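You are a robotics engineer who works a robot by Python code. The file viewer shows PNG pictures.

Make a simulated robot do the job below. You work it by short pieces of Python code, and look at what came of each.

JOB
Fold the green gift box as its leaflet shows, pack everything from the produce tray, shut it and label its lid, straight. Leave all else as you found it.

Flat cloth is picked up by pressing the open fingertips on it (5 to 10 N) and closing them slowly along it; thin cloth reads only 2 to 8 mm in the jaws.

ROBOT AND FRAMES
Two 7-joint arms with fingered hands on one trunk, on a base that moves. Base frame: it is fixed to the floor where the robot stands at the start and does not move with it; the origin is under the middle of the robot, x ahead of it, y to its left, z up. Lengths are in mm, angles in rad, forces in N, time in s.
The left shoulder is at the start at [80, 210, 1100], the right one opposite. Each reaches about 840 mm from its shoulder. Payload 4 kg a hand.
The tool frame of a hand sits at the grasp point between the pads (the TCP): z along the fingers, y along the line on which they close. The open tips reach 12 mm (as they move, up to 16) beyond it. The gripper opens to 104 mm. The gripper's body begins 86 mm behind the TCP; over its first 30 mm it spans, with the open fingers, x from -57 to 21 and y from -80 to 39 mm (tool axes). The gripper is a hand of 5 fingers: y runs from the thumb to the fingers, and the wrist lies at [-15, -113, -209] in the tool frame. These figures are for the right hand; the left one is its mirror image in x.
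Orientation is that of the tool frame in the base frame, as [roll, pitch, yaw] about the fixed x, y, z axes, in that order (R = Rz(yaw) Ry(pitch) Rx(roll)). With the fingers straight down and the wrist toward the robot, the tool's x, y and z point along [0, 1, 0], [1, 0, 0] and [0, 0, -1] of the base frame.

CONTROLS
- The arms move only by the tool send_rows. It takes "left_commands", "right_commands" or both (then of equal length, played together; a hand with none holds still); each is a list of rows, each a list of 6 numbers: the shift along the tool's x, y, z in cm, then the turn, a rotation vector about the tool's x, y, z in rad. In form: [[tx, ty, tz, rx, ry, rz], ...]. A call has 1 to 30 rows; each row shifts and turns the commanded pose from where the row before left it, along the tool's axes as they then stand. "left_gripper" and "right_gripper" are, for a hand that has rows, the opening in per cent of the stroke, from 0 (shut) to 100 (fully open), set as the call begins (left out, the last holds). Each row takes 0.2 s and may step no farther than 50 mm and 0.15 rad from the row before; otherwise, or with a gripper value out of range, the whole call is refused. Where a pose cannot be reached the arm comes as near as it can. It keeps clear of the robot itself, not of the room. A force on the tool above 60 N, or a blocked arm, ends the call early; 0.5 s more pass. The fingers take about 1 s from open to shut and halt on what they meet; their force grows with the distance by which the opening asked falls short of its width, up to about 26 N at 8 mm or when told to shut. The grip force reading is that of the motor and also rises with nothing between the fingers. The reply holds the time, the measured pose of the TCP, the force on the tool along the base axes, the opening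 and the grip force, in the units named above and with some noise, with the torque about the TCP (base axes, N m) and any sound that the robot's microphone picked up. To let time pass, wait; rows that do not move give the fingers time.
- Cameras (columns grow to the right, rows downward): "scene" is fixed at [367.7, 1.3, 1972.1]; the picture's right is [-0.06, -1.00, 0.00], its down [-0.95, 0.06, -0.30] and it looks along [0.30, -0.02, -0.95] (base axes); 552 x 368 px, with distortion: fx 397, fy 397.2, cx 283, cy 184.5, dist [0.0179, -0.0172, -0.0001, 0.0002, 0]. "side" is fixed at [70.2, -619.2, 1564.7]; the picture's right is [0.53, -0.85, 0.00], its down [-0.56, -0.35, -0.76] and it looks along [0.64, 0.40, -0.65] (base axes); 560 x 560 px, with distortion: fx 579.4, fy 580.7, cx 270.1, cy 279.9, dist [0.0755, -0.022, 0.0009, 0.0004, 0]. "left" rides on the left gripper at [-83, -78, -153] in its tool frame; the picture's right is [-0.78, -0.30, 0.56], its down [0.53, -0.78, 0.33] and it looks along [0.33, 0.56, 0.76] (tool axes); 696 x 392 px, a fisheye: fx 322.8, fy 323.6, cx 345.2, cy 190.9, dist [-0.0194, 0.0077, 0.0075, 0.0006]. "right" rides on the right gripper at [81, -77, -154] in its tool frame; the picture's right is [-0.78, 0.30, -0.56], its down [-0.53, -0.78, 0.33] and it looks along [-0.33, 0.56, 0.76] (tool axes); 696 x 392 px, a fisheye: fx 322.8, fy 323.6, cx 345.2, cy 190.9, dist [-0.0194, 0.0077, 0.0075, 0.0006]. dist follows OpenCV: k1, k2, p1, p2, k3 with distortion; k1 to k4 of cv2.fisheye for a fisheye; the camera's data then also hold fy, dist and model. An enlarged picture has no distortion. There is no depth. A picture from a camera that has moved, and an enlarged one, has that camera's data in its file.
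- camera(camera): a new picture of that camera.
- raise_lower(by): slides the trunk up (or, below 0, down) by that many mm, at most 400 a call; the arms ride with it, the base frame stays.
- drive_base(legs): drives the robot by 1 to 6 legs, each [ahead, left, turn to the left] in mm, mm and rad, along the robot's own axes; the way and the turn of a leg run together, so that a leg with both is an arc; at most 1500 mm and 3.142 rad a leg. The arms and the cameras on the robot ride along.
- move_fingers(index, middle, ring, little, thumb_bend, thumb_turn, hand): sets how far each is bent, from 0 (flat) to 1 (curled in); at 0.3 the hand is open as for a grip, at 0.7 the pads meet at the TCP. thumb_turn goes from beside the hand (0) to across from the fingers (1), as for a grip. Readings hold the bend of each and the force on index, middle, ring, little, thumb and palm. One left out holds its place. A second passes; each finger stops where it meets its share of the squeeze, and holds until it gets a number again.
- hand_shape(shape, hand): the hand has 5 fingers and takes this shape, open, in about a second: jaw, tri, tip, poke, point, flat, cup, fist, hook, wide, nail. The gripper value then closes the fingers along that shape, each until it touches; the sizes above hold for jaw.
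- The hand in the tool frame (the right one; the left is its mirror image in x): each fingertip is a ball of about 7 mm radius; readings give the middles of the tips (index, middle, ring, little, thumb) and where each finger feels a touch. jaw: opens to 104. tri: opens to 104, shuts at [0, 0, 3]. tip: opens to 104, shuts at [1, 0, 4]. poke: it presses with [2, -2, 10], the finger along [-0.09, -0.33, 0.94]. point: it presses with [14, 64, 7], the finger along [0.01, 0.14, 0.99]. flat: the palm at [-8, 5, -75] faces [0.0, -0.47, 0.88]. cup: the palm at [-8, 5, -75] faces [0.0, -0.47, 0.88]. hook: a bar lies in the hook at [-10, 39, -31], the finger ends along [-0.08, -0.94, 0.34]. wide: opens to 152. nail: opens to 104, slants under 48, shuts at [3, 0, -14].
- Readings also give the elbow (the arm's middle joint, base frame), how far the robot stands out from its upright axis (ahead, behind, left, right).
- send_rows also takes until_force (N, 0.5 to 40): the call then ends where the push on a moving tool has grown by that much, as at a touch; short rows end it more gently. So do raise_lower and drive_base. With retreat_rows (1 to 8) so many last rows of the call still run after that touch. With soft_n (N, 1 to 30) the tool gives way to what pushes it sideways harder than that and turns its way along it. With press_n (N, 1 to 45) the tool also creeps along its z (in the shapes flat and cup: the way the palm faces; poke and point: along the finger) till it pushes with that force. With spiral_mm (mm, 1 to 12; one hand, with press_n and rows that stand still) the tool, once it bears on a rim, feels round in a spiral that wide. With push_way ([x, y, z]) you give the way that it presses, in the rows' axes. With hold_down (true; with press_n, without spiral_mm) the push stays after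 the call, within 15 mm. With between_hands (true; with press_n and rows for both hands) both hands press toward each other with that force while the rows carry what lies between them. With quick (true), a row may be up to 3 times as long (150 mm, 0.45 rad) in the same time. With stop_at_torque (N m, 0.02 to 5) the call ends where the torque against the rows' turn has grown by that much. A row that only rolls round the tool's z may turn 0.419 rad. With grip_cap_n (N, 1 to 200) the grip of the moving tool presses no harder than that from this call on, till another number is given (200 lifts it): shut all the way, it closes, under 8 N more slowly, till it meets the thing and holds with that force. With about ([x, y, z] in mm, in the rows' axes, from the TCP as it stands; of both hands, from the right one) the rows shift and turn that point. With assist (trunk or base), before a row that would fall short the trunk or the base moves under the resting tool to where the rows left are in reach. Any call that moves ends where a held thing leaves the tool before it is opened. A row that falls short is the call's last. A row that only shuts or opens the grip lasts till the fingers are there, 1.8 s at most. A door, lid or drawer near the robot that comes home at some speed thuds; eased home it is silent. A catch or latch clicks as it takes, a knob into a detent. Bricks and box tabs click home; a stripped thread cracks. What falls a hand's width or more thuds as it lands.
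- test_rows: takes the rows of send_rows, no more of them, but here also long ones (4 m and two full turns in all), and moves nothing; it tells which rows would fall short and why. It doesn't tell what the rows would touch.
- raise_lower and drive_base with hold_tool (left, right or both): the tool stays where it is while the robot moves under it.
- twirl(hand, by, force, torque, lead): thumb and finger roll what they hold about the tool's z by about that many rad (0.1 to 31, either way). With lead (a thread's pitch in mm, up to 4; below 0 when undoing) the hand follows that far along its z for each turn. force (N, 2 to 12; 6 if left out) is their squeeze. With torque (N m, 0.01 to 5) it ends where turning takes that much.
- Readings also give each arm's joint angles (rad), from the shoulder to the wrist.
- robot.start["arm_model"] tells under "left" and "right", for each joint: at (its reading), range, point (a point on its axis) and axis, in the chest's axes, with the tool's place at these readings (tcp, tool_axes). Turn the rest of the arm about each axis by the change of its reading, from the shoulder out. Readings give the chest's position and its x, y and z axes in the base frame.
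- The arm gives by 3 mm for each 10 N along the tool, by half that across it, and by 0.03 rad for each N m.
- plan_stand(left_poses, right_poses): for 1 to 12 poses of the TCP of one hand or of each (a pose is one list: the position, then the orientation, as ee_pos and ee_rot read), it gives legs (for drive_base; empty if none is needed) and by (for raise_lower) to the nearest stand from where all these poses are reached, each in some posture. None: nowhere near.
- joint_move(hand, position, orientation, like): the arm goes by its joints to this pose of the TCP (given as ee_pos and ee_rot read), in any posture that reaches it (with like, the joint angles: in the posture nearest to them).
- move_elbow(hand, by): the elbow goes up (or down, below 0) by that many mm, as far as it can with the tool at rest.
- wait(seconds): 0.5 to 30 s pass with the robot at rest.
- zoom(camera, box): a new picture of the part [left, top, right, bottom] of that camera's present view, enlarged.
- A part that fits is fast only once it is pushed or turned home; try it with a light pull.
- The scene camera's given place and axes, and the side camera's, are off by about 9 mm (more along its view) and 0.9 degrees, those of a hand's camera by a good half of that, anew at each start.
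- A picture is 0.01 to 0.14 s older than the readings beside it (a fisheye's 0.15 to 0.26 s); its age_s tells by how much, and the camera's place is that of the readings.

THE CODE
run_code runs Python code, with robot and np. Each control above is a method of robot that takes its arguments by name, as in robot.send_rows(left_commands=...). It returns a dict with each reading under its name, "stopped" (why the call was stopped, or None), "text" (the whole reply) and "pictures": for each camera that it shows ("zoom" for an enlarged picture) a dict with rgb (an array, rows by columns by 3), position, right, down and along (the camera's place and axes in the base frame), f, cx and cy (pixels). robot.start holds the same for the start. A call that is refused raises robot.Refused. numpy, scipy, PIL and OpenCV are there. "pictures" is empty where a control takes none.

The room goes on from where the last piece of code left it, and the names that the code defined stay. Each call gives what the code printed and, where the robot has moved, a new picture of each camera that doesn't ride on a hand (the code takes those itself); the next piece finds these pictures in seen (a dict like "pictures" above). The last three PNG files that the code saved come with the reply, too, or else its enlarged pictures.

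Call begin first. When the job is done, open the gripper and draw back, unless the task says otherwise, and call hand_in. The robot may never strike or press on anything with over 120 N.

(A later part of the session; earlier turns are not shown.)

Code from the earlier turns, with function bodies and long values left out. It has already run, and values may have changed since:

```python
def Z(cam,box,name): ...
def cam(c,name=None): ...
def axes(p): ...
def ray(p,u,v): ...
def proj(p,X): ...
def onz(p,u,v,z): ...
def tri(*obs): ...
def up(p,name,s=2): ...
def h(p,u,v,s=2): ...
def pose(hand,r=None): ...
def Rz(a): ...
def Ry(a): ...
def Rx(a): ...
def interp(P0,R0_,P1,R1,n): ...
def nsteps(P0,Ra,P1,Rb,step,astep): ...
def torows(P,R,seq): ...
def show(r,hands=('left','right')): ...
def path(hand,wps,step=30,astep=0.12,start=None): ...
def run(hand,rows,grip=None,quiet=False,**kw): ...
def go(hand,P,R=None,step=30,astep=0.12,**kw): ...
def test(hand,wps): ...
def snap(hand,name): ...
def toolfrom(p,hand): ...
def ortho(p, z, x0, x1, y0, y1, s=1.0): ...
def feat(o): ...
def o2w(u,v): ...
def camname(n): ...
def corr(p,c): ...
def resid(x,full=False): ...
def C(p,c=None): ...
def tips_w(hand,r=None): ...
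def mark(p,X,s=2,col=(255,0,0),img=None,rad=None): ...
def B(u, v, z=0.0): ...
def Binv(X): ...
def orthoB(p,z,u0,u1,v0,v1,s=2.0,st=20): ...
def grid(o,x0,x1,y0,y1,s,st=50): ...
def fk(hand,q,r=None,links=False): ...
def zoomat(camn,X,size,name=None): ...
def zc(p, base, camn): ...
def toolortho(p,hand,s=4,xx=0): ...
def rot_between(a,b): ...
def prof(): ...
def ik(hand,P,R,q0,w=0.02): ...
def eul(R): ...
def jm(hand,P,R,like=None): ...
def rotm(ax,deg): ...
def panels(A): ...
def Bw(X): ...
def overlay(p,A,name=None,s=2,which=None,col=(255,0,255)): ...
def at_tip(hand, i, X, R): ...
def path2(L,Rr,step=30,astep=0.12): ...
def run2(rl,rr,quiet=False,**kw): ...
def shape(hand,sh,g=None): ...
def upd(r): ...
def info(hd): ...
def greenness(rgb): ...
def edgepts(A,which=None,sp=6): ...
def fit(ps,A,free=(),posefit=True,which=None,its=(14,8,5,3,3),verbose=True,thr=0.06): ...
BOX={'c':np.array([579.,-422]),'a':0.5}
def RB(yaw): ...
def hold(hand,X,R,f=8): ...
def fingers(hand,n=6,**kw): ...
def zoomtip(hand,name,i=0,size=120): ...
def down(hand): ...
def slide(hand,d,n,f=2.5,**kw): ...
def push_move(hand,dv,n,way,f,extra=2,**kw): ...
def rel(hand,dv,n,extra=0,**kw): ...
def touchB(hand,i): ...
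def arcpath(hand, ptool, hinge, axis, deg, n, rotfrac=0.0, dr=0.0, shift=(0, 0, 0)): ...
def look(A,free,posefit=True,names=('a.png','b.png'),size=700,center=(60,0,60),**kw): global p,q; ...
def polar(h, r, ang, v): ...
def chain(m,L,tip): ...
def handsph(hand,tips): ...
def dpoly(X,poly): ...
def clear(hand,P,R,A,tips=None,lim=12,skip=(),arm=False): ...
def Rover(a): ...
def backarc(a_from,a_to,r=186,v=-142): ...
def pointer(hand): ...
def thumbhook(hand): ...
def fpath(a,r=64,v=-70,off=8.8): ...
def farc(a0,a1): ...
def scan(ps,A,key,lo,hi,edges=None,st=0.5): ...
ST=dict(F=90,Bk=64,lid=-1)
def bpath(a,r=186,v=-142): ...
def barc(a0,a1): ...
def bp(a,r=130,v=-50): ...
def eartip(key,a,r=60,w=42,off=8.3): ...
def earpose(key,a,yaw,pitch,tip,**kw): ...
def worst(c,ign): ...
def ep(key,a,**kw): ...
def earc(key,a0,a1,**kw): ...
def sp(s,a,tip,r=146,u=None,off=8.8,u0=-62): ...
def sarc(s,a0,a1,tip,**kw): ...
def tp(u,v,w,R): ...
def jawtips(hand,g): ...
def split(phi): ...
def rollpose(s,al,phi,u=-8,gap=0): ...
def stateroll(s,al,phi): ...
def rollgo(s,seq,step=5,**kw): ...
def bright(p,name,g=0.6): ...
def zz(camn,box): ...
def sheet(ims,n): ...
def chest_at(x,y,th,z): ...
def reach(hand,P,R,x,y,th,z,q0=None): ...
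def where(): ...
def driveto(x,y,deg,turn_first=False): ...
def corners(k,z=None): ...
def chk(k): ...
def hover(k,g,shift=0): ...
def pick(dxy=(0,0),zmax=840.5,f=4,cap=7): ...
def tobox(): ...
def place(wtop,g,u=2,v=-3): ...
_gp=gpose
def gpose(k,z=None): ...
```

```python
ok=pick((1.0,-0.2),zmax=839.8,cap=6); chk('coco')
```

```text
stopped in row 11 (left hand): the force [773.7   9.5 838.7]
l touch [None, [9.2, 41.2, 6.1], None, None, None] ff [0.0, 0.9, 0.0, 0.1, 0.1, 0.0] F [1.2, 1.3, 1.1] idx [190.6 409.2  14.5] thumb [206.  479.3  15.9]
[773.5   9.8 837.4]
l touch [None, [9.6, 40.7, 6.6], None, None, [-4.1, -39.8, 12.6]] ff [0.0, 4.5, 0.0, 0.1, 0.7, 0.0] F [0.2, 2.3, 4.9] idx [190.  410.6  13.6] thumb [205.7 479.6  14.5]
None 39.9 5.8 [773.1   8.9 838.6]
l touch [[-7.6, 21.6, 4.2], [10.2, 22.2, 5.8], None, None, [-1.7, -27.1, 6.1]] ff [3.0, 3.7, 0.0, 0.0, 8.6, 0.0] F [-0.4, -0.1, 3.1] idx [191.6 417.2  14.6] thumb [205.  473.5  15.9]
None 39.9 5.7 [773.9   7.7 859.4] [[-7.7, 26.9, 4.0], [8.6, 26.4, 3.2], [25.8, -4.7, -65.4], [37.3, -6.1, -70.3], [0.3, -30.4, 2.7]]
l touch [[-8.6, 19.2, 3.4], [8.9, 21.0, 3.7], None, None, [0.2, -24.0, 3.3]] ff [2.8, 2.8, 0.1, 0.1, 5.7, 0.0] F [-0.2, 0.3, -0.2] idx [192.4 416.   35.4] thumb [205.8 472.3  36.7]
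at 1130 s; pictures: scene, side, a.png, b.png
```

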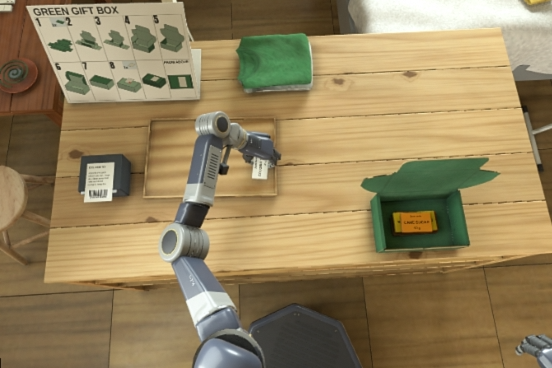

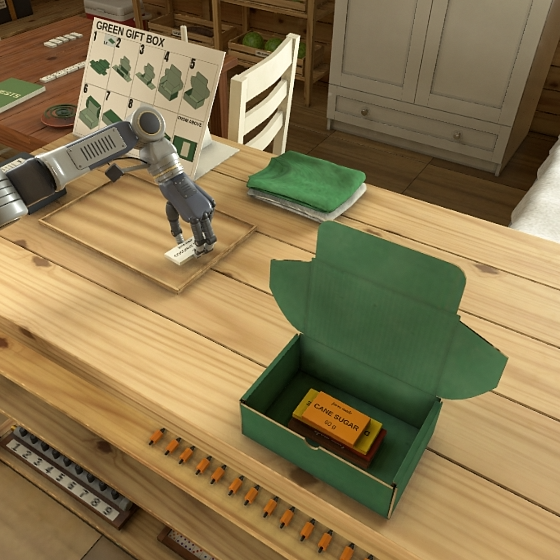

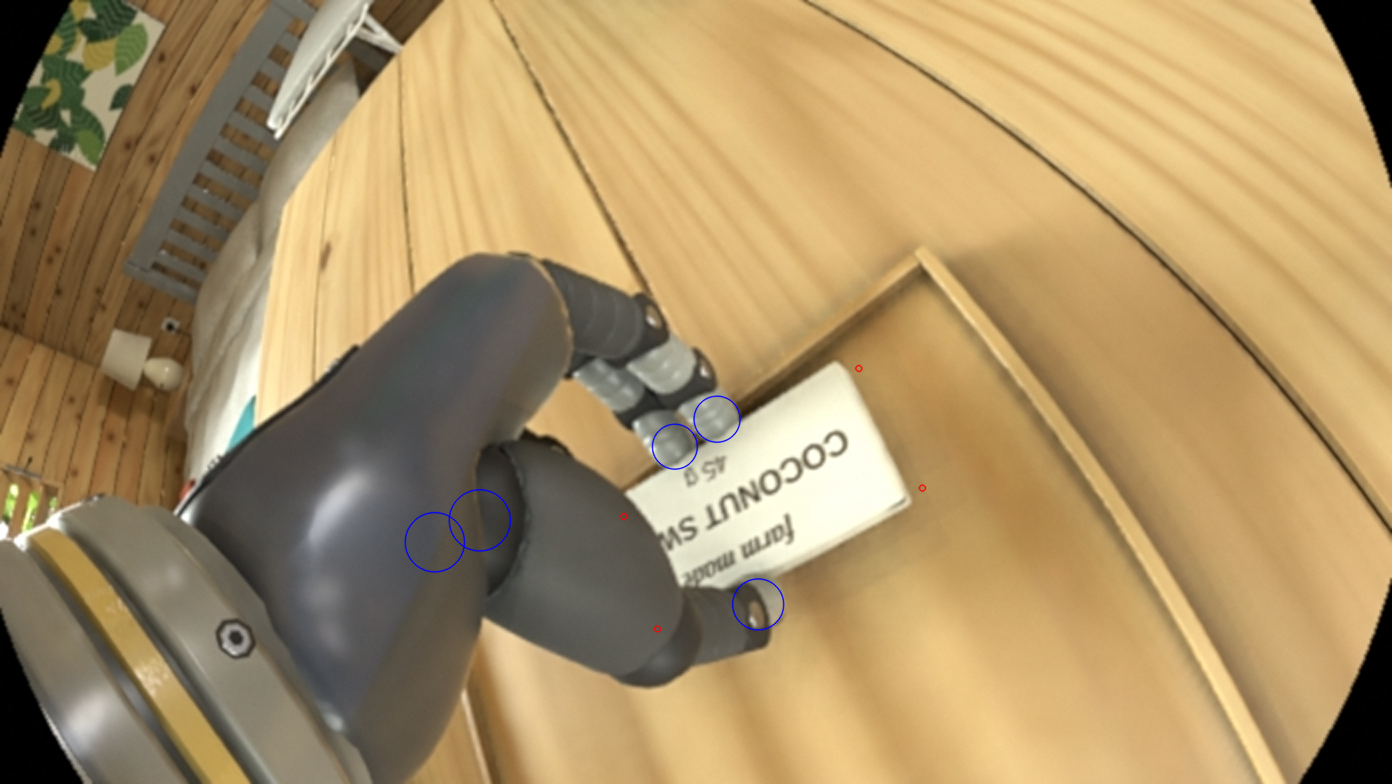

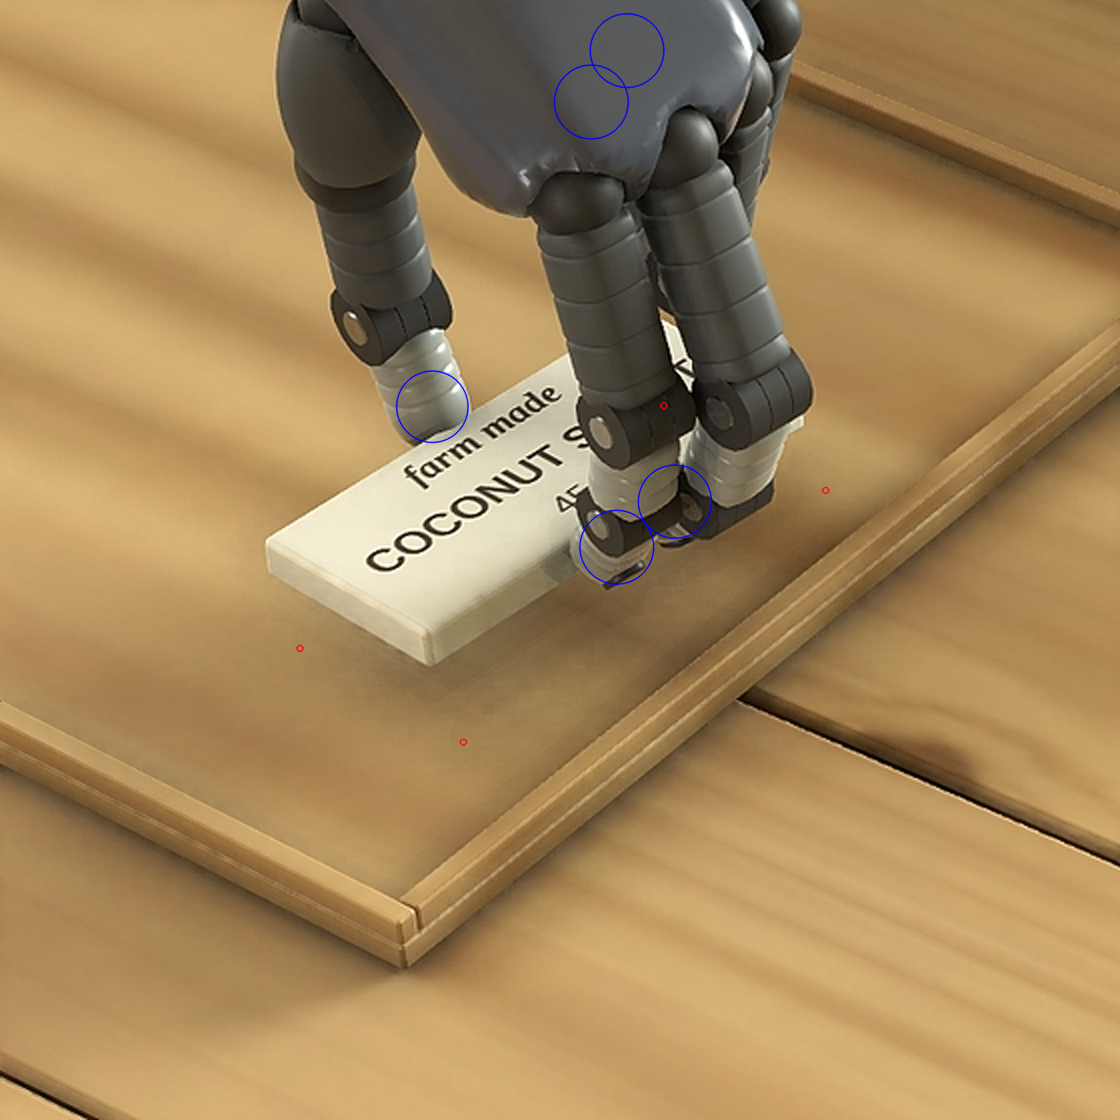

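```python
if tobox(): place(43,54,u=3,v=0)
p=zoomat('scene',B(0,0,40),330,'a.png'); q=zoomat('side',B(0,0,40),330,'b.png')
```

```text
None 39.8 [391.0, 237.7, 928.5]
base (86.6, -452.6, -0.012) None out [531.0, 270.0, 481.0, 542.0]
39.2 [ 555.5 -188.4  876.1]
l touch [[-8.5, 20.0, 4.5], [8.8, 21.4, 3.9], None, None, [0.4, -24.3, 2.9]] ff [2.8, 2.8, 0.0, 0.1, 5.6, 0.0] F [-0.5, 0.2, -0.3] idx [ 15.9 232.2  52.5] thumb [-41.  240.2  53.5]
None [383.1, -140.3, 968.9] 39.2
stopped in row 7 (left hand): the force on the too [ 4.1  0.1 53.8]
l touch [[-8.5, 21.0, 4.3], [8.6, 19.9, 3.9], None, None, [-0.1, -23.5, 3.0]] ff [2.9, 2.9, 0.1, 0.0, 5.7, 0.0] F [0.6, -0.1, 0.4] idx [30.5 -8.3 50.4] thumb [-26.3   0.4  51.1]
56.2
l touch None ff [0.0, 0.1, 0.0, 0.0, 0.0, 0.0] F [0.1, -0.1, -0.6] idx [38.6 -8.8 50.1] thumb [-33.2  -0.1  50.7]
None
at 1151 s; pictures: scene, side, a.png, b.png
```

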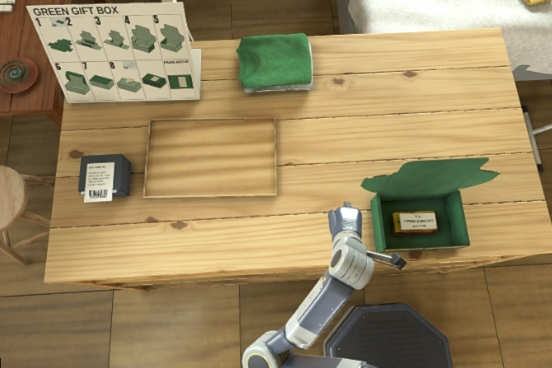

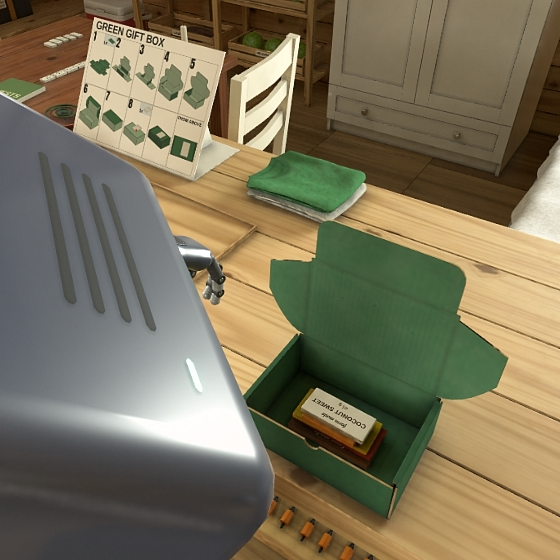

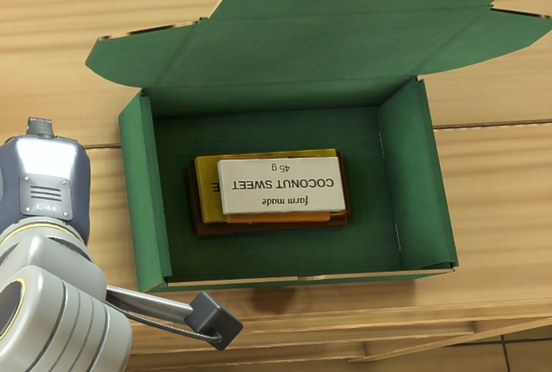

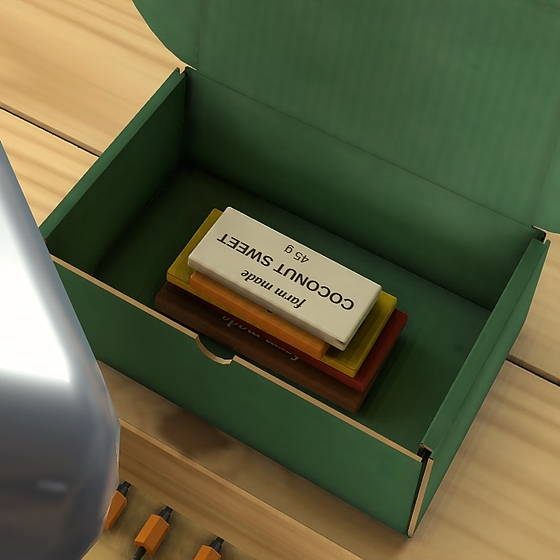

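```python
r=shape('left','jaw',50); r=run('left',[[0]*6],grip_cap_n=200,quiet=True)
r=upd(robot.raise_lower(by=80)); print(r['chest position'])
A=look(ST,['Bk','lid','tuck','wL','wR'],size=460,center=(20,0,120)); 
ST.update({k:float(A[k]) for k in ('Bk','lid')})
def Bd(d): return Rz(BOX['a'])@np.array(d,float)
def lidf(A=None):
    A=A or ST; b=np.radians(A['Bk']); t=b+np.radians(A['lid'])
    H=np.array([76.5+78.5*np.cos(b),0,1.5+78.5*np.sin(b)]); e=np.array([np.cos(t),0,np.sin(t)]); n=np.array([-np.sin(t),0,np.cos(t)]); return H,e,n
V=np.array([0,1.,0])
H,e,n=lidf()
RH=np.c_[Bd(-e),Bd(-n),Bd(-V)]; PH=B(*(H+125*e+104.5*V))
for g in (40,3): print(g,clear('left',PH,RH,ST,tips=jawtips('left',g),lim=12,arm=True))
print(test('left',[(PH+Bd([0,130,0]),RH),(PH,RH)])['text'])
def flaptip(al,v=55,d=57,off=8.6,A=None):
    H,e,n=lidf(A); a=np.radians(al); return B(*(H+149*e+d*(e*np.cos(a)+n*np.sin(a))+off*(e*np.sin(a)-n*np.cos(a))+v*V))
RP=RB(0); tp=jawtips('right',60)[1]
wps=[(flaptip(0,off=25)+[0,0,50]-RP@tp,RP)]+[(flaptip(a)-RP@tp,RP) for a in (0,30,60,90,110)]
print(test('right',[(np.array([480,-650,1200.]),RP)]+wps)['text'])
for a in (0,30,60,90,110): print(a,clear('right',flaptip(a)-RP@tp,RP,{**ST,'tuck':a},tips=jawtips('right',60),lim=6))
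```

```text
[87.2, -454.1, 1226.4]
box [ 559.7 -429.1] -1.28 {'Bk': 85.2, 'lid': 1.1, 'tuck': 1.5, 'wL': 1.0, 'wR': 2.3} n [299, 324] med 0.67
40 {'palm-wL': 6}
3 {'index3-lid': 1, 'middle3-lid': 1, 'ring3-lid': 2, 'little3-lid': 6, 'thumb3-lid': 0, 'index3-tuck': 12, 'index3-wL': 3, 'middle3-wL': 3, 'ring3-wL': 2, 'little1-wL': 11, 'little2-wL': 10, 'little3-wL': 1, 'thumb3-wL': 2, 'palm-wL': 6}
every row is in reach
left fingertips at the last pose, as now bent (base frame): [[686.0, -333.0, 1028.0], [685.0, -333.0, 1011.0], [684.0, -329.0, 995.0], [686.0, -317.0, 979.0], [619.0, -330.0, 1027.0]]
every row is in reach
left fingertips at the last pose, as now bent (base frame): [[686.0, -333.0, 1028.0], [685.0, -333.0, 1011.0], [684.0, -329.0, 995.0], [686.0, -317.0, 979.0], [619.0, -330.0, 1027.0]]
right hand would fall short: row 2 (row 2: the arm would meet the robot's body; short by 7.0 mm and 0.017 rad; another posture of the arm reaches the last pose; with assist the robot looks for a place from which the rows are in reach)
right fingertips at the last pose, as now bent (base frame): [[583.0, -358.0, 1043.0], [583.0, -374.0, 1043.0], [583.0, -391.0, 1047.0], [584.0, -406.0, 1059.0], [534.0, -362.0, 1044.0]]
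right hand would fall short: row 2 (row 2: the arm would meet the robot's body; short by 7.0 mm and 0.017 rad; another posture of the arm reaches the last pose; with assist the robot looks for a place from which the rows are in reach)
right fingertips at the last pose, as now bent (base frame): [[583.0, -358.0, 1043.0], [583.0, -374.0, 1043.0], [583.0, -391.0, 1047.0], [584.0, -406.0, 1059.0], [534.0, -362.0, 1044.0]]
0 {'index3-tuck': 0, 'middle3-tuck': 0, 'ring3-tuck': 1, 'little3-tuck': 0}
30 {'index3-tuck': 0, 'middle3-tuck': 0, 'ring3-tuck': 3}
60 {'index3-tuck': 1, 'middle3-tuck': 0, 'ring3-tuck': 4}
90 {'index3-tuck': 1, 'middle3-tuck': 0, 'ring3-tuck': 4}
110 {'index3-tuck': 1, 'middle3-tuck': 0, 'ring3-tuck': 4}
at 1156 s; pictures: scene, side, a.png, b.png
```

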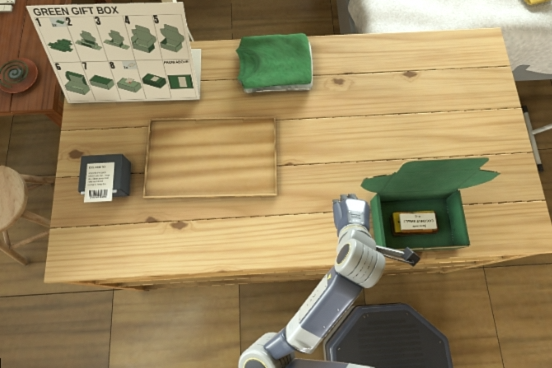

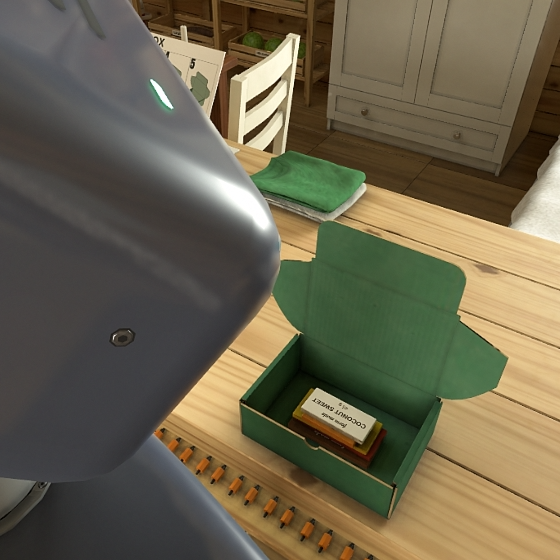

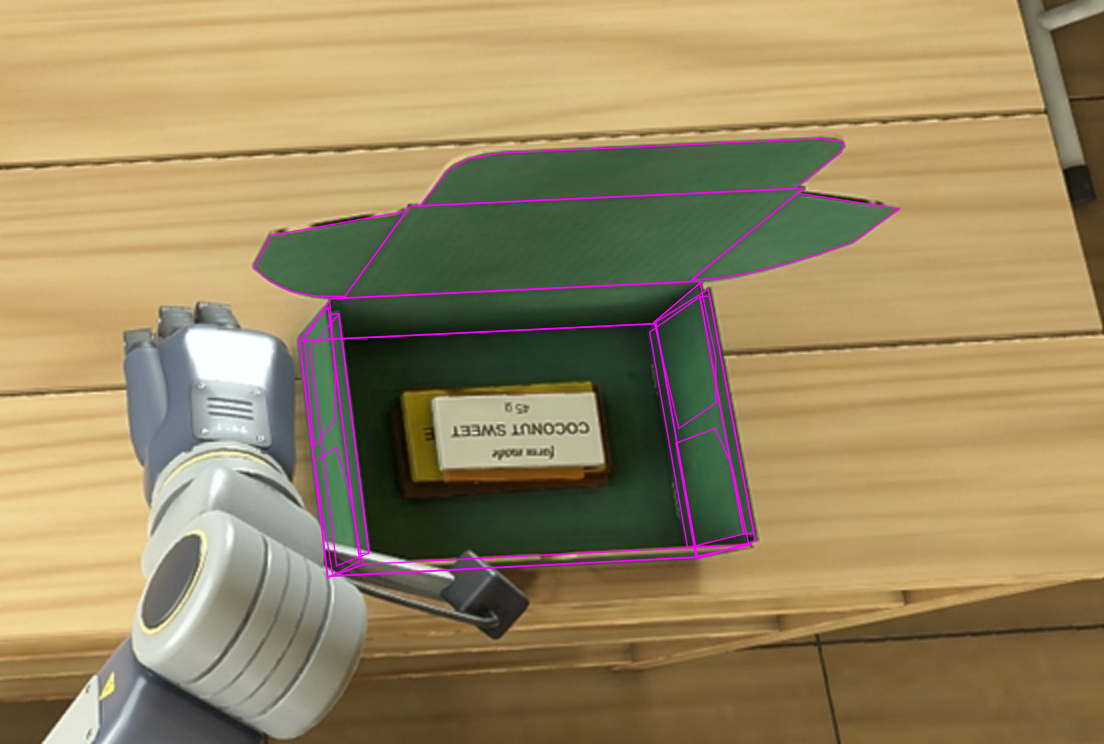

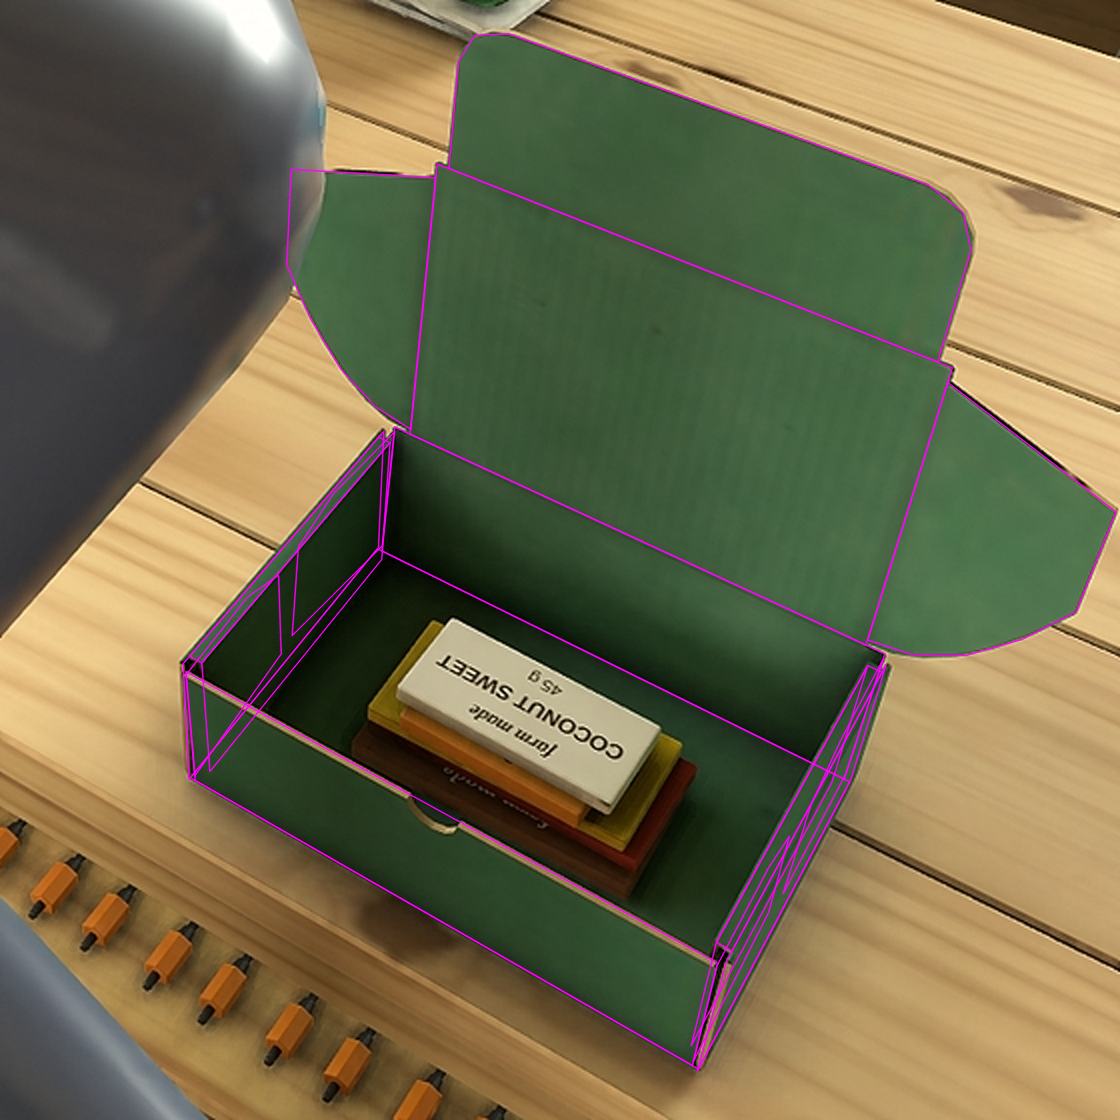

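```python
driveto(72,-385,0)
r=go('left',np.array([560,-100,1080.]),RB(-60),quiet=True)
r=go('left',PH+Bd([0,120,0]),RH,quiet=True,grip=40); show(r,('left',)); print(r['left_elbow'],r['left_joint angles'])
for pre in ((520,-640,1180.),(560,-600,1200.)):
    print(robot.test_rows(right_commands=path('right',[(np.array(pre),RB(20))]+wps,200,1))['text'].split('\n')[0])
```

```text
base (72.4, -387.0, 0.006) None out [513.0, 270.0, 546.0, 543.0]
l pos [656.2, -206.2, 1026.2] rot [-1.508, 1.505, -3.095] F [-0.4, -0.1, 0.2] w 41.6 ff [0.1, 0.0, 0.0, 0.0, 0.0, 0.0]
[246.2, -27.1, 980.9] [0.885, 0.66, -0.819, 1.159, 1.962, -1.103, 0.147]
every row is in reach
every row is in reach
at 1163 s; pictures: scene, side
```

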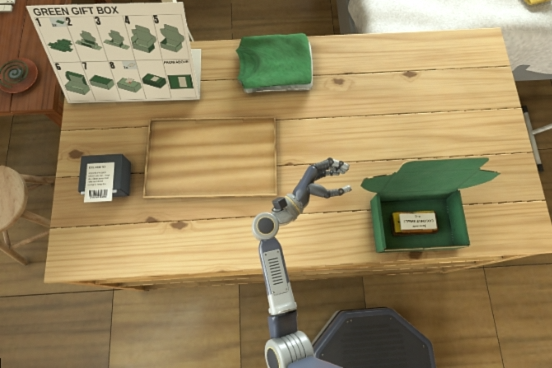

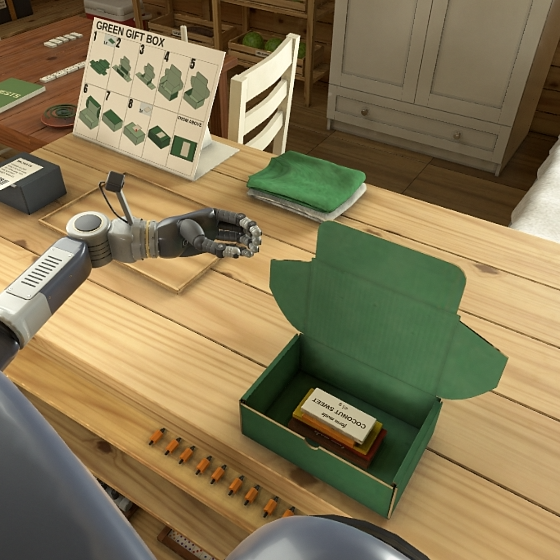

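```python
r=go('left',PH+Bd([0,25,0]),RH,step=12,quiet=True); info('left')
r=go('left',PH,RH,step=3,quiet=True,until_force=1.5); print(r['stopped'],Binv(pose('left')[0]),Binv(PH)); info('left')
r=run('left',[[0]*6]*4,grip=14,quiet=True); info('left')
p=zoomat('scene',B(80,110,200),260,'a.png'); q=zoomat('side',B(80,110,200),260,'b.png')
```

```text
l touch None ff [0.1, 0.0, 0.1, 0.1, 0.0, 0.1] F [0.8, 0.5, 0.2] idx [118.3 124.3 206.1] thumb [ 61.5 125.4 204.3]
None [ 91.5 104.6 206.3] [ 91.2 104.5 204.5]
l touch None ff [0.1, 0.0, 0.1, 0.1, 0.0, 0.0] F [0.9, -0.4, 1.3] idx [119.4 100.5 210.2] thumb [ 62.5 101.4 208.5]
l touch None ff [0.0, 0.0, 0.0, 0.1, 0.0, 0.0] F [-0.5, -0.9, -0.7] idx [105.9 100.8 211.4] thumb [ 76.7 102.4 206.9]
at 1170 s; pictures: scene, side, a.png, b.png
```

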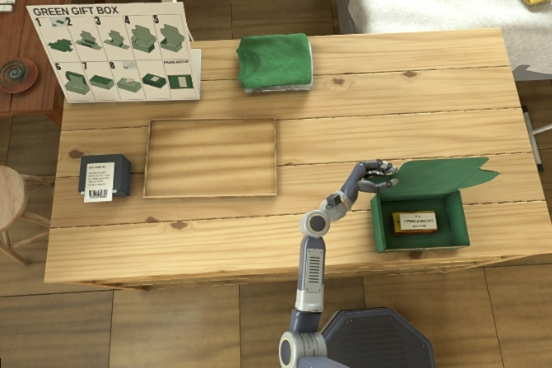

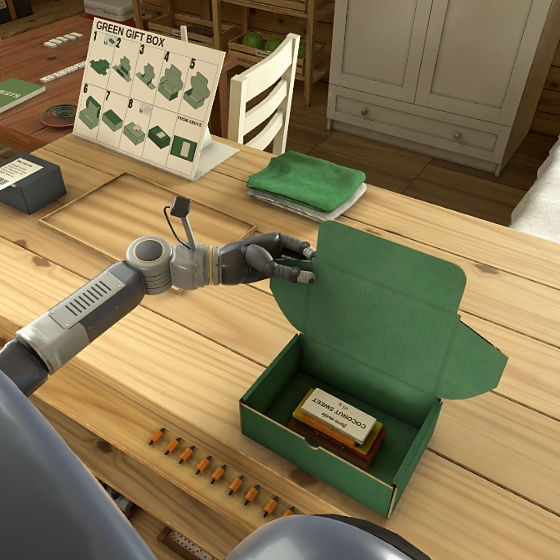

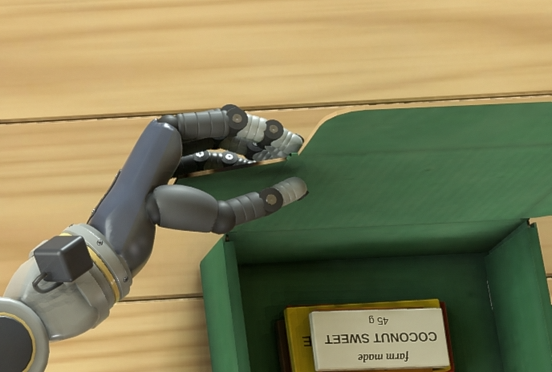

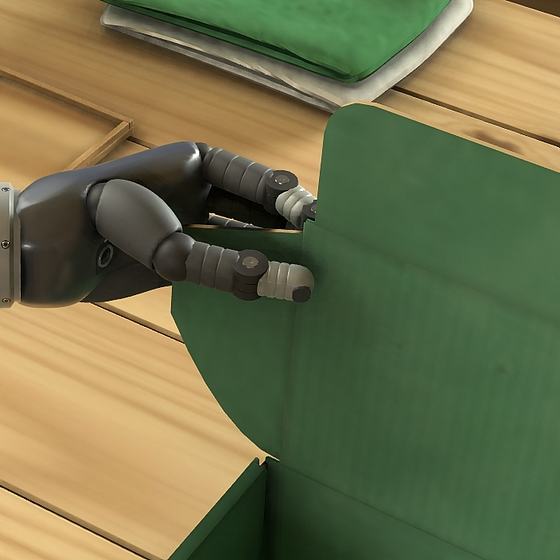

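```python
r=run('left',[[0]*6]*7,grip=0,quiet=True); print(r['left_gripper_width'],r['left_gripper_force'],r.get('left_mean force')); info('left')
for i in range(4):
    r=rel('left',[0,0,-0.8],1,extra=3); print(r.get('left_mean force'))
    if r['left_mean force'][2]>4.5: break
info('left')
r=go('right',np.array([520,-640,1190.]),RB(20),quiet=True,grip=60)
r=go('right',wps[0][0],RP,quiet=True); show(r,('right',))
r=go('right',flaptip(0,off=20)-RP@tp,RP,step=8,quiet=True); info('right'); print(r['right_elbow'])
A=look(ST,['Bk','lid','tuck'],size=460,center=(20,0,160))
```

```text
0.0 25.8 [0.46, 0.38, -0.01]
l touch [[-7.7, -0.2, 3.3], [11.6, -1.2, 3.8], [28.0, -1.9, 1.1], [42.1, -2.6, -12.5], [-1.1, -3.2, 2.4]] ff [14.1, 5.7, 4.1, 1.7, 25.1, 0.1] F [0.6, 0.3, -0.1] idx [ 97.  101.4 212.9] thumb [ 84.3 101.5 207.5]
[0.35, 0.44, -0.14]
[1.34, 0.61, 0.68]
[1.69, 1.02, 1.74]
[2.02, 1.08, 5.52]
l touch [[-6.5, 1.2, 4.5], [10.5, -1.0, 2.9], [27.1, -2.8, 1.4], [42.9, -3.0, -12.0], [-0.4, -2.6, 1.3]] ff [13.6, 6.3, 4.8, 1.3, 25.1, 0.0] F [0.4, 1.4, 6.0] idx [ 96.7 100.9 209.4] thumb [ 85.1 102.9 205.2]
r pos [643.6, -363.6, 1161.4] rot [3.135, -0.001, 1.549] F [-0.1, -0.5, 0.5] w 63.7 ff [0.0, 0.0, 0.0, 0.2, 0.0, 0.0]
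r touch None ff [0.0, 0.0, 0.0, 0.0, 0.1, 0.0] F [0.5, -0.7, -0.3] idx [111.3  71.4 282.3] thumb [ 35.   64.3 283. ]
[441.6, -666.1, 1278.0]
box [ 554.2 -430.8] 0.42 {'Bk': 85.9, 'lid': -3.3, 'tuck': 0.5} n [244, 236] med 0.41
at 1182 s; pictures: scene, side, a.png, b.png
```

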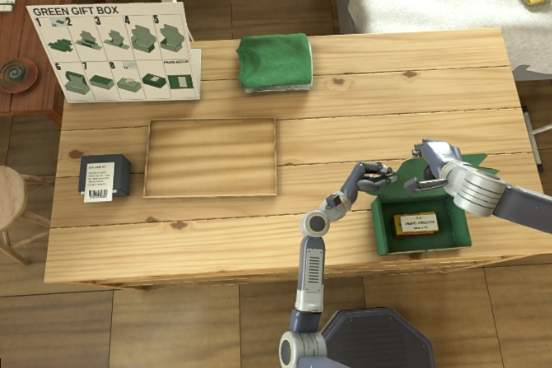

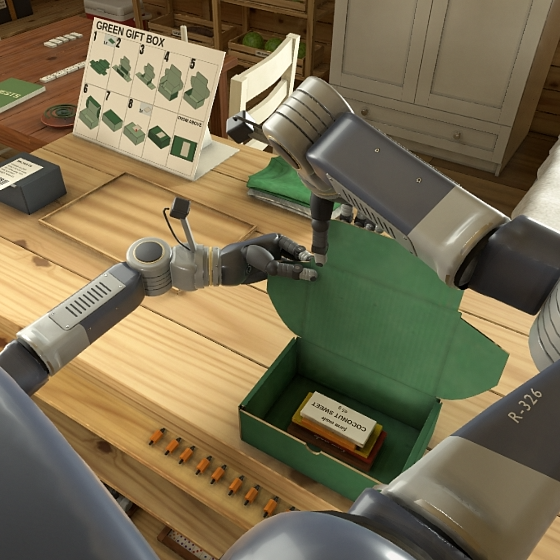

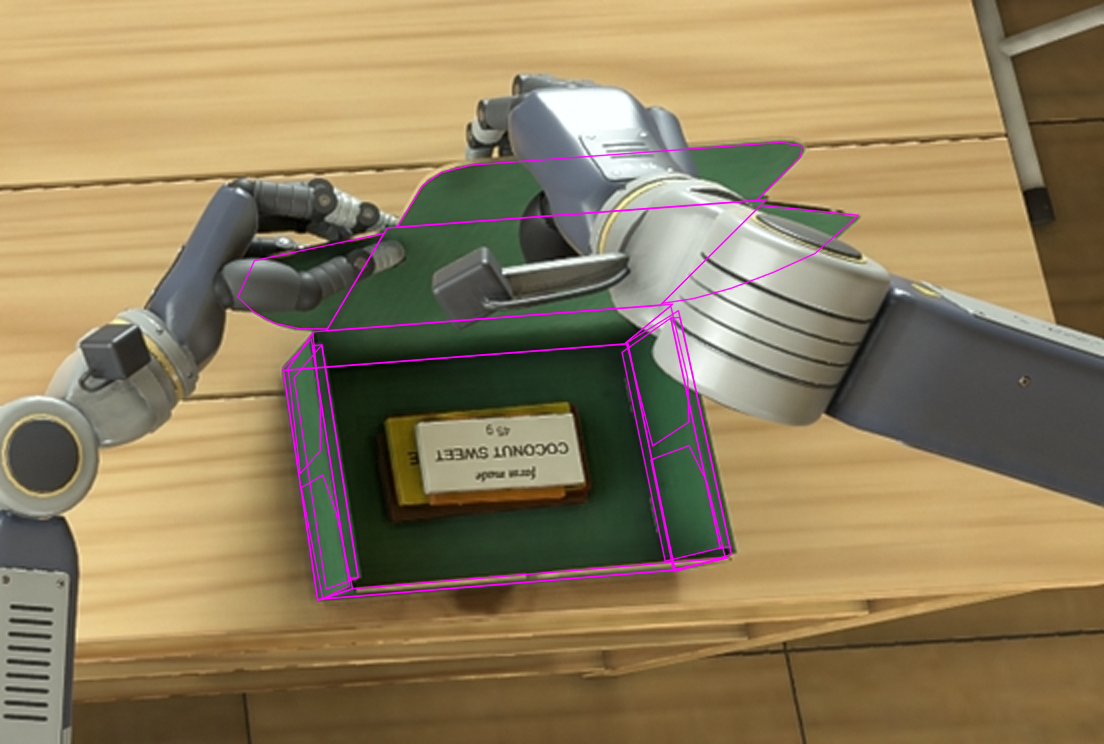

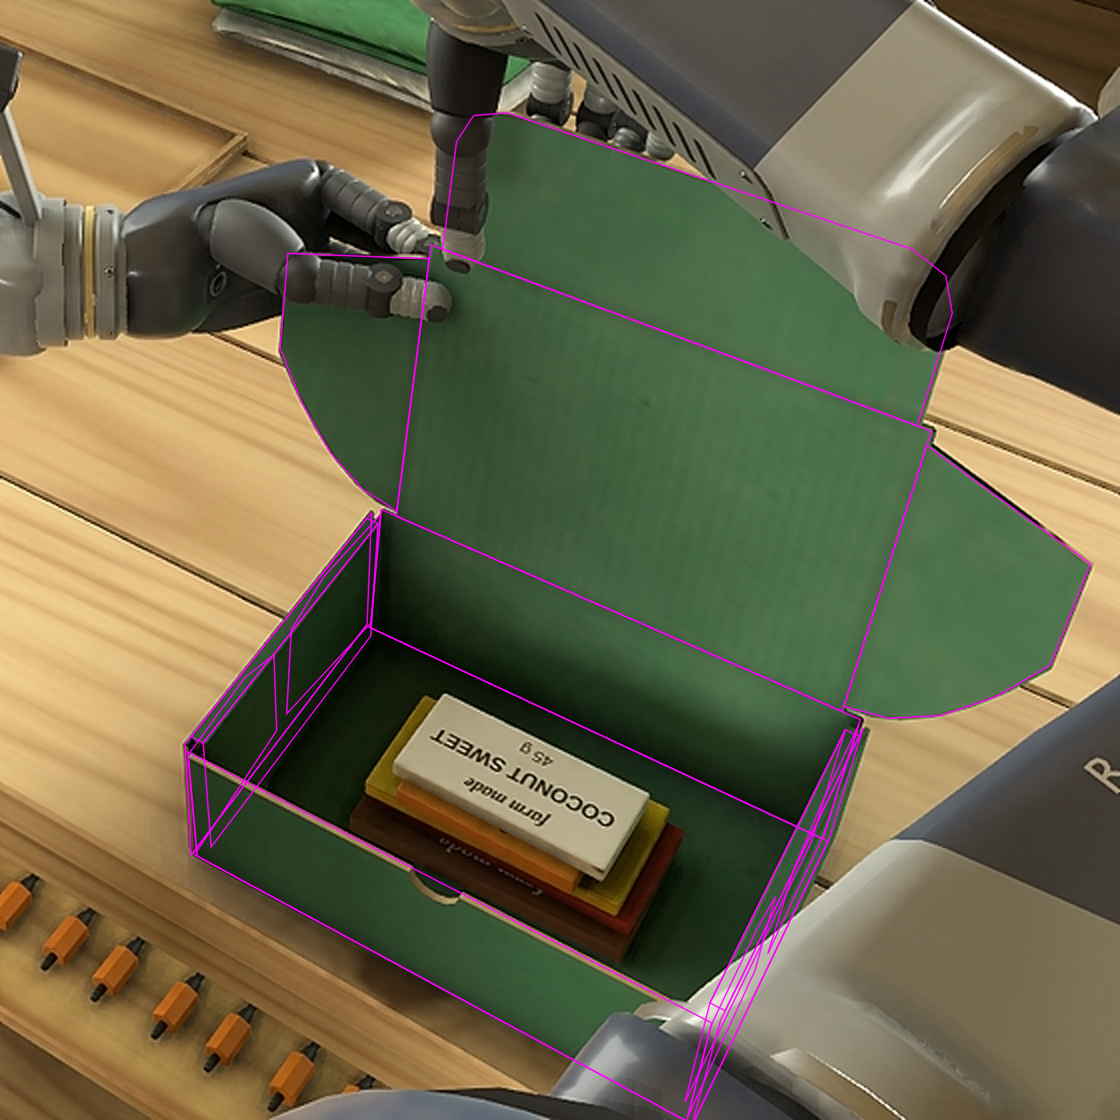

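```python
ST.update({k:float(A[k]) for k in ('Bk','lid')})
RP=RB(0)
def flapgo(als,**kw):
    for a in als:
        r=go('right',flaptip(a,**kw)-RP@tp,RP,step=4,quiet=True); print(a,end=' '); info('right'); print('    L',r['left_wrist_force'],r['left_finger forces'])
        if r['stopped']: print(r['stopped']); break
flapgo((0,15,30,45))
A=look({**ST,'tuck':38},['Bk','lid','tuck'],size=460,center=(20,0,160))
```

```text
0 r touch None ff [0.2, 0.0, 0.0, 0.0, 0.0, 0.0] F [-1.1, -0.8, 0.9] idx [115.8  71.1 284. ] thumb [ 39.5  64.1 284.7]
    L [2.1, 0.0, 4.5] [12.4, 5.5, 4.5, 2.1, 23.3, 0.1]
15 r touch [[6.2, 33.2, 4.0], [-11.3, 33.0, 4.0], [-27.0, 33.5, 0.4], None, None] ff [0.9, 1.3, 0.4, 0.0, 0.1, 0.1] F [2.9, -0.6, -1.5] idx [104.5  71.5 284.2] thumb [ 27.3  63.8 284.5]
    L [-3.0, 0.8, 6.4] [12.7, 4.8, 4.0, 1.5, 26.5, 0.0]
30 r touch [[6.2, 33.9, 5.4], [-10.6, 34.3, 5.6], [-27.3, 32.8, 1.5], None, None] ff [2.1, 2.2, 0.6, 0.1, 0.0, 0.1] F [4.8, -1.0, -0.8] idx [ 88.3  72.2 285.5] thumb [ 10.   65.5 285. ]
    L [-6.7, 0.6, 6.4] [11.0, 3.6, 3.5, 2.4, 27.3, 0.0]
45 r touch [[5.6, 33.6, 7.0], [-10.9, 34.0, 7.4], None, None, None] ff [2.5, 2.4, 0.0, 0.1, 0.0, 0.1] F [5.3, 1.4, 1.2] idx [ 72.1  72.5 281.5] thumb [ -4.7  64.6 281.3]
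    L [-6.8, 0.3, 6.3] [10.8, 3.4, 3.6, 2.5, 27.7, 0.0]
box [ 554.4 -430.4] -0.12 {'Bk': 86.6, 'lid': -2.6, 'tuck': 38.2} n [223, 259] med 0.41
at 1187 s; pictures: scene, side, a.png, b.png
```

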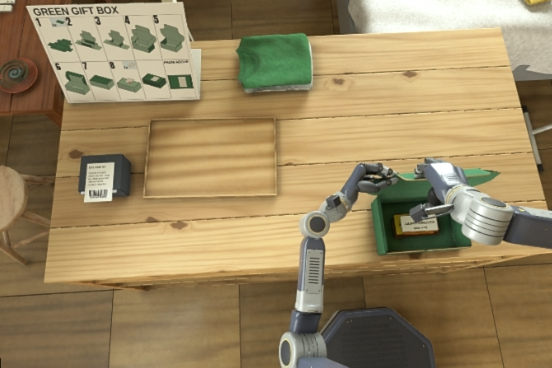

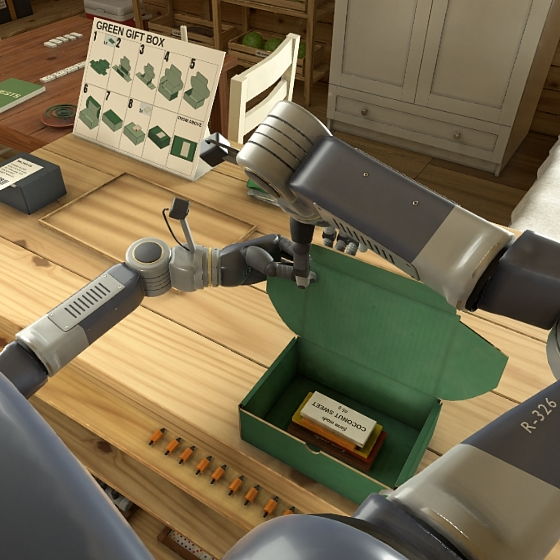

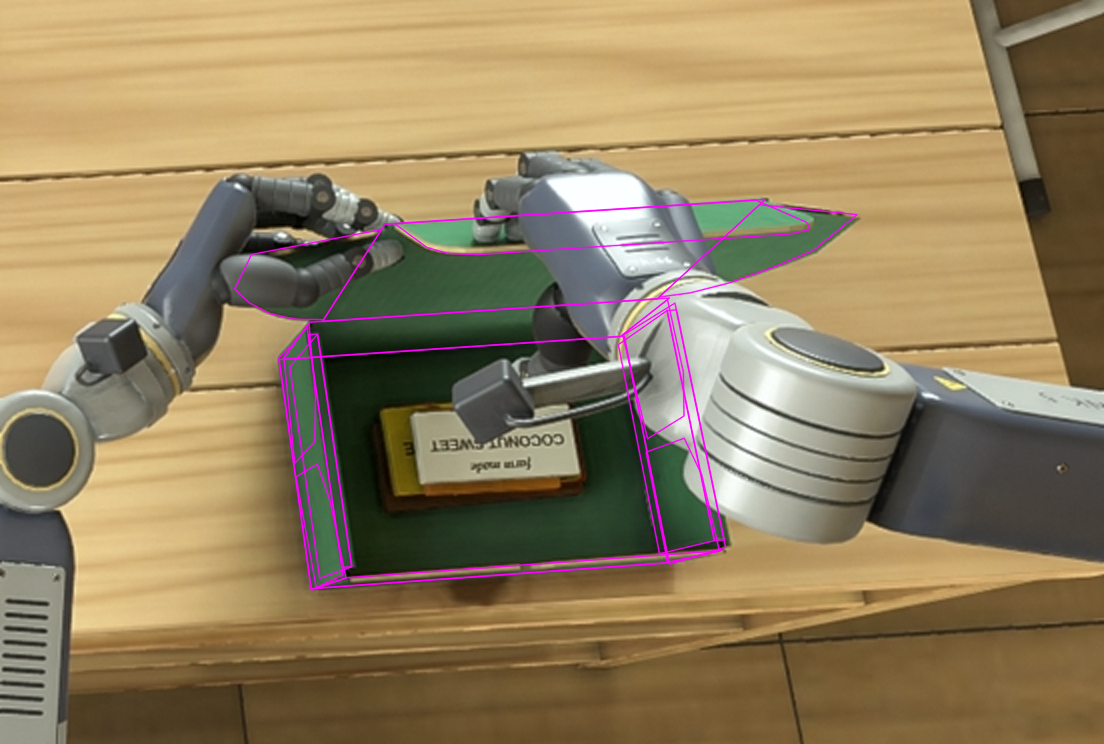

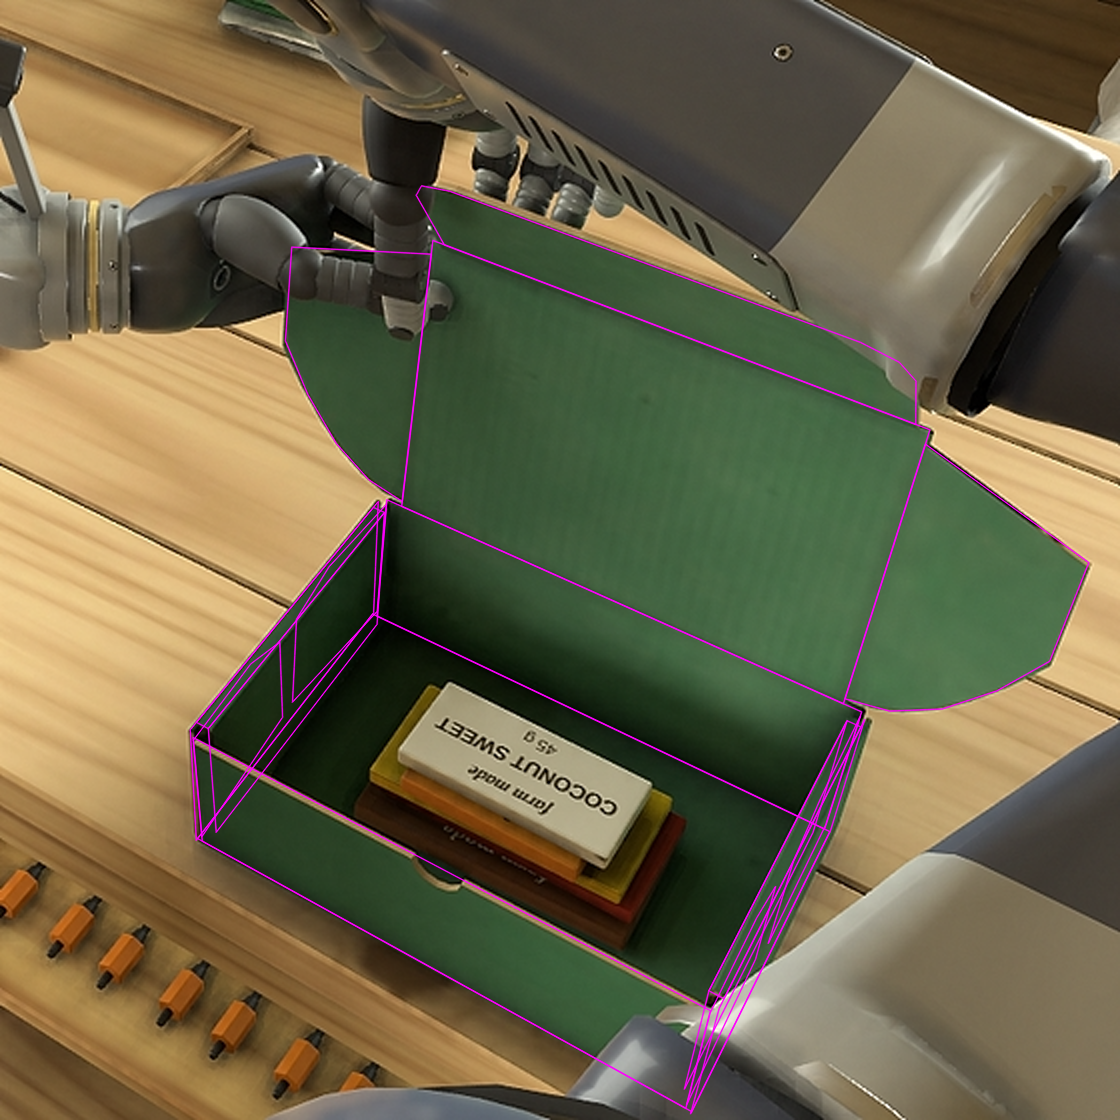

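```python
ST.update({k:float(A[k]) for k in ('Bk','lid')})
flapgo((60,75,90,100,108),d=55)
A=look({**ST,'tuck':103},['Bk','lid','tuck'],size=460,center=(20,0,160))
```

```text
60 r touch [[6.1, 33.8, 8.2], [-11.3, 38.7, 11.9], None, None, None] ff [1.6, 3.2, 0.0, 0.0, 0.0, 0.1] F [3.5, 0.9, 3.6] idx [ 56.9  72.8 269.8] thumb [-19.1  64.5 269.6]
    L [-4.5, -0.5, 4.6] [11.3, 3.9, 3.9, 2.6, 26.6, 0.0]
75 r touch [None, [-9.5, 39.0, 12.5], None, None, None] ff [0.0, 4.1, 0.1, 0.0, 0.1, 0.0] F [2.6, 0.8, 3.2] idx [ 46.6  70.2 254.7] thumb [-30.8  62.4 255.2]
    L [-3.3, 0.8, 5.7] [11.7, 4.1, 4.0, 2.5, 26.3, 0.0]
90 r touch [None, [-9.1, 35.1, 12.3], None, None, None] ff [0.1, 3.5, 0.0, 0.1, 0.1, 0.0] F [1.9, -0.6, 4.1] idx [ 43.4  72.4 241. ] thumb [-34.   64.8 241.7]
    L [-1.6, -0.6, 5.1] [12.3, 4.3, 4.2, 2.7, 25.3, 0.0]
100 r touch [[10.3, 41.7, 11.8], [-7.5, 38.2, 12.2], None, None, None] ff [1.8, 1.6, 0.0, 0.1, 0.1, 0.0] F [0.4, 0.9, 3.4] idx [ 42.6  71.8 234.7] thumb [-35.9  63.2 235.4]
    L [-0.2, 0.6, 5.9] [12.5, 4.4, 4.4, 2.7, 25.0, 0.0]
108 r touch [[9.5, 41.6, 12.6], None, None, None, None] ff [3.2, 0.0, 0.1, 0.0, 0.1, 0.1] F [0.5, 1.2, 3.4] idx [ 41.8  72.4 225. ] thumb [-36.7  64.  225.7]
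    L [0.1, -0.7, 5.7] [12.6, 4.4, 4.3, 2.8, 24.8, 0.0]
box [ 554.3 -430.4] -0.17 {'Bk': 86.4, 'lid': -3.7, 'tuck': 105.3} n [255, 214] med 0.31
at 1193 s; pictures: scene, side, a.png, b.png
```

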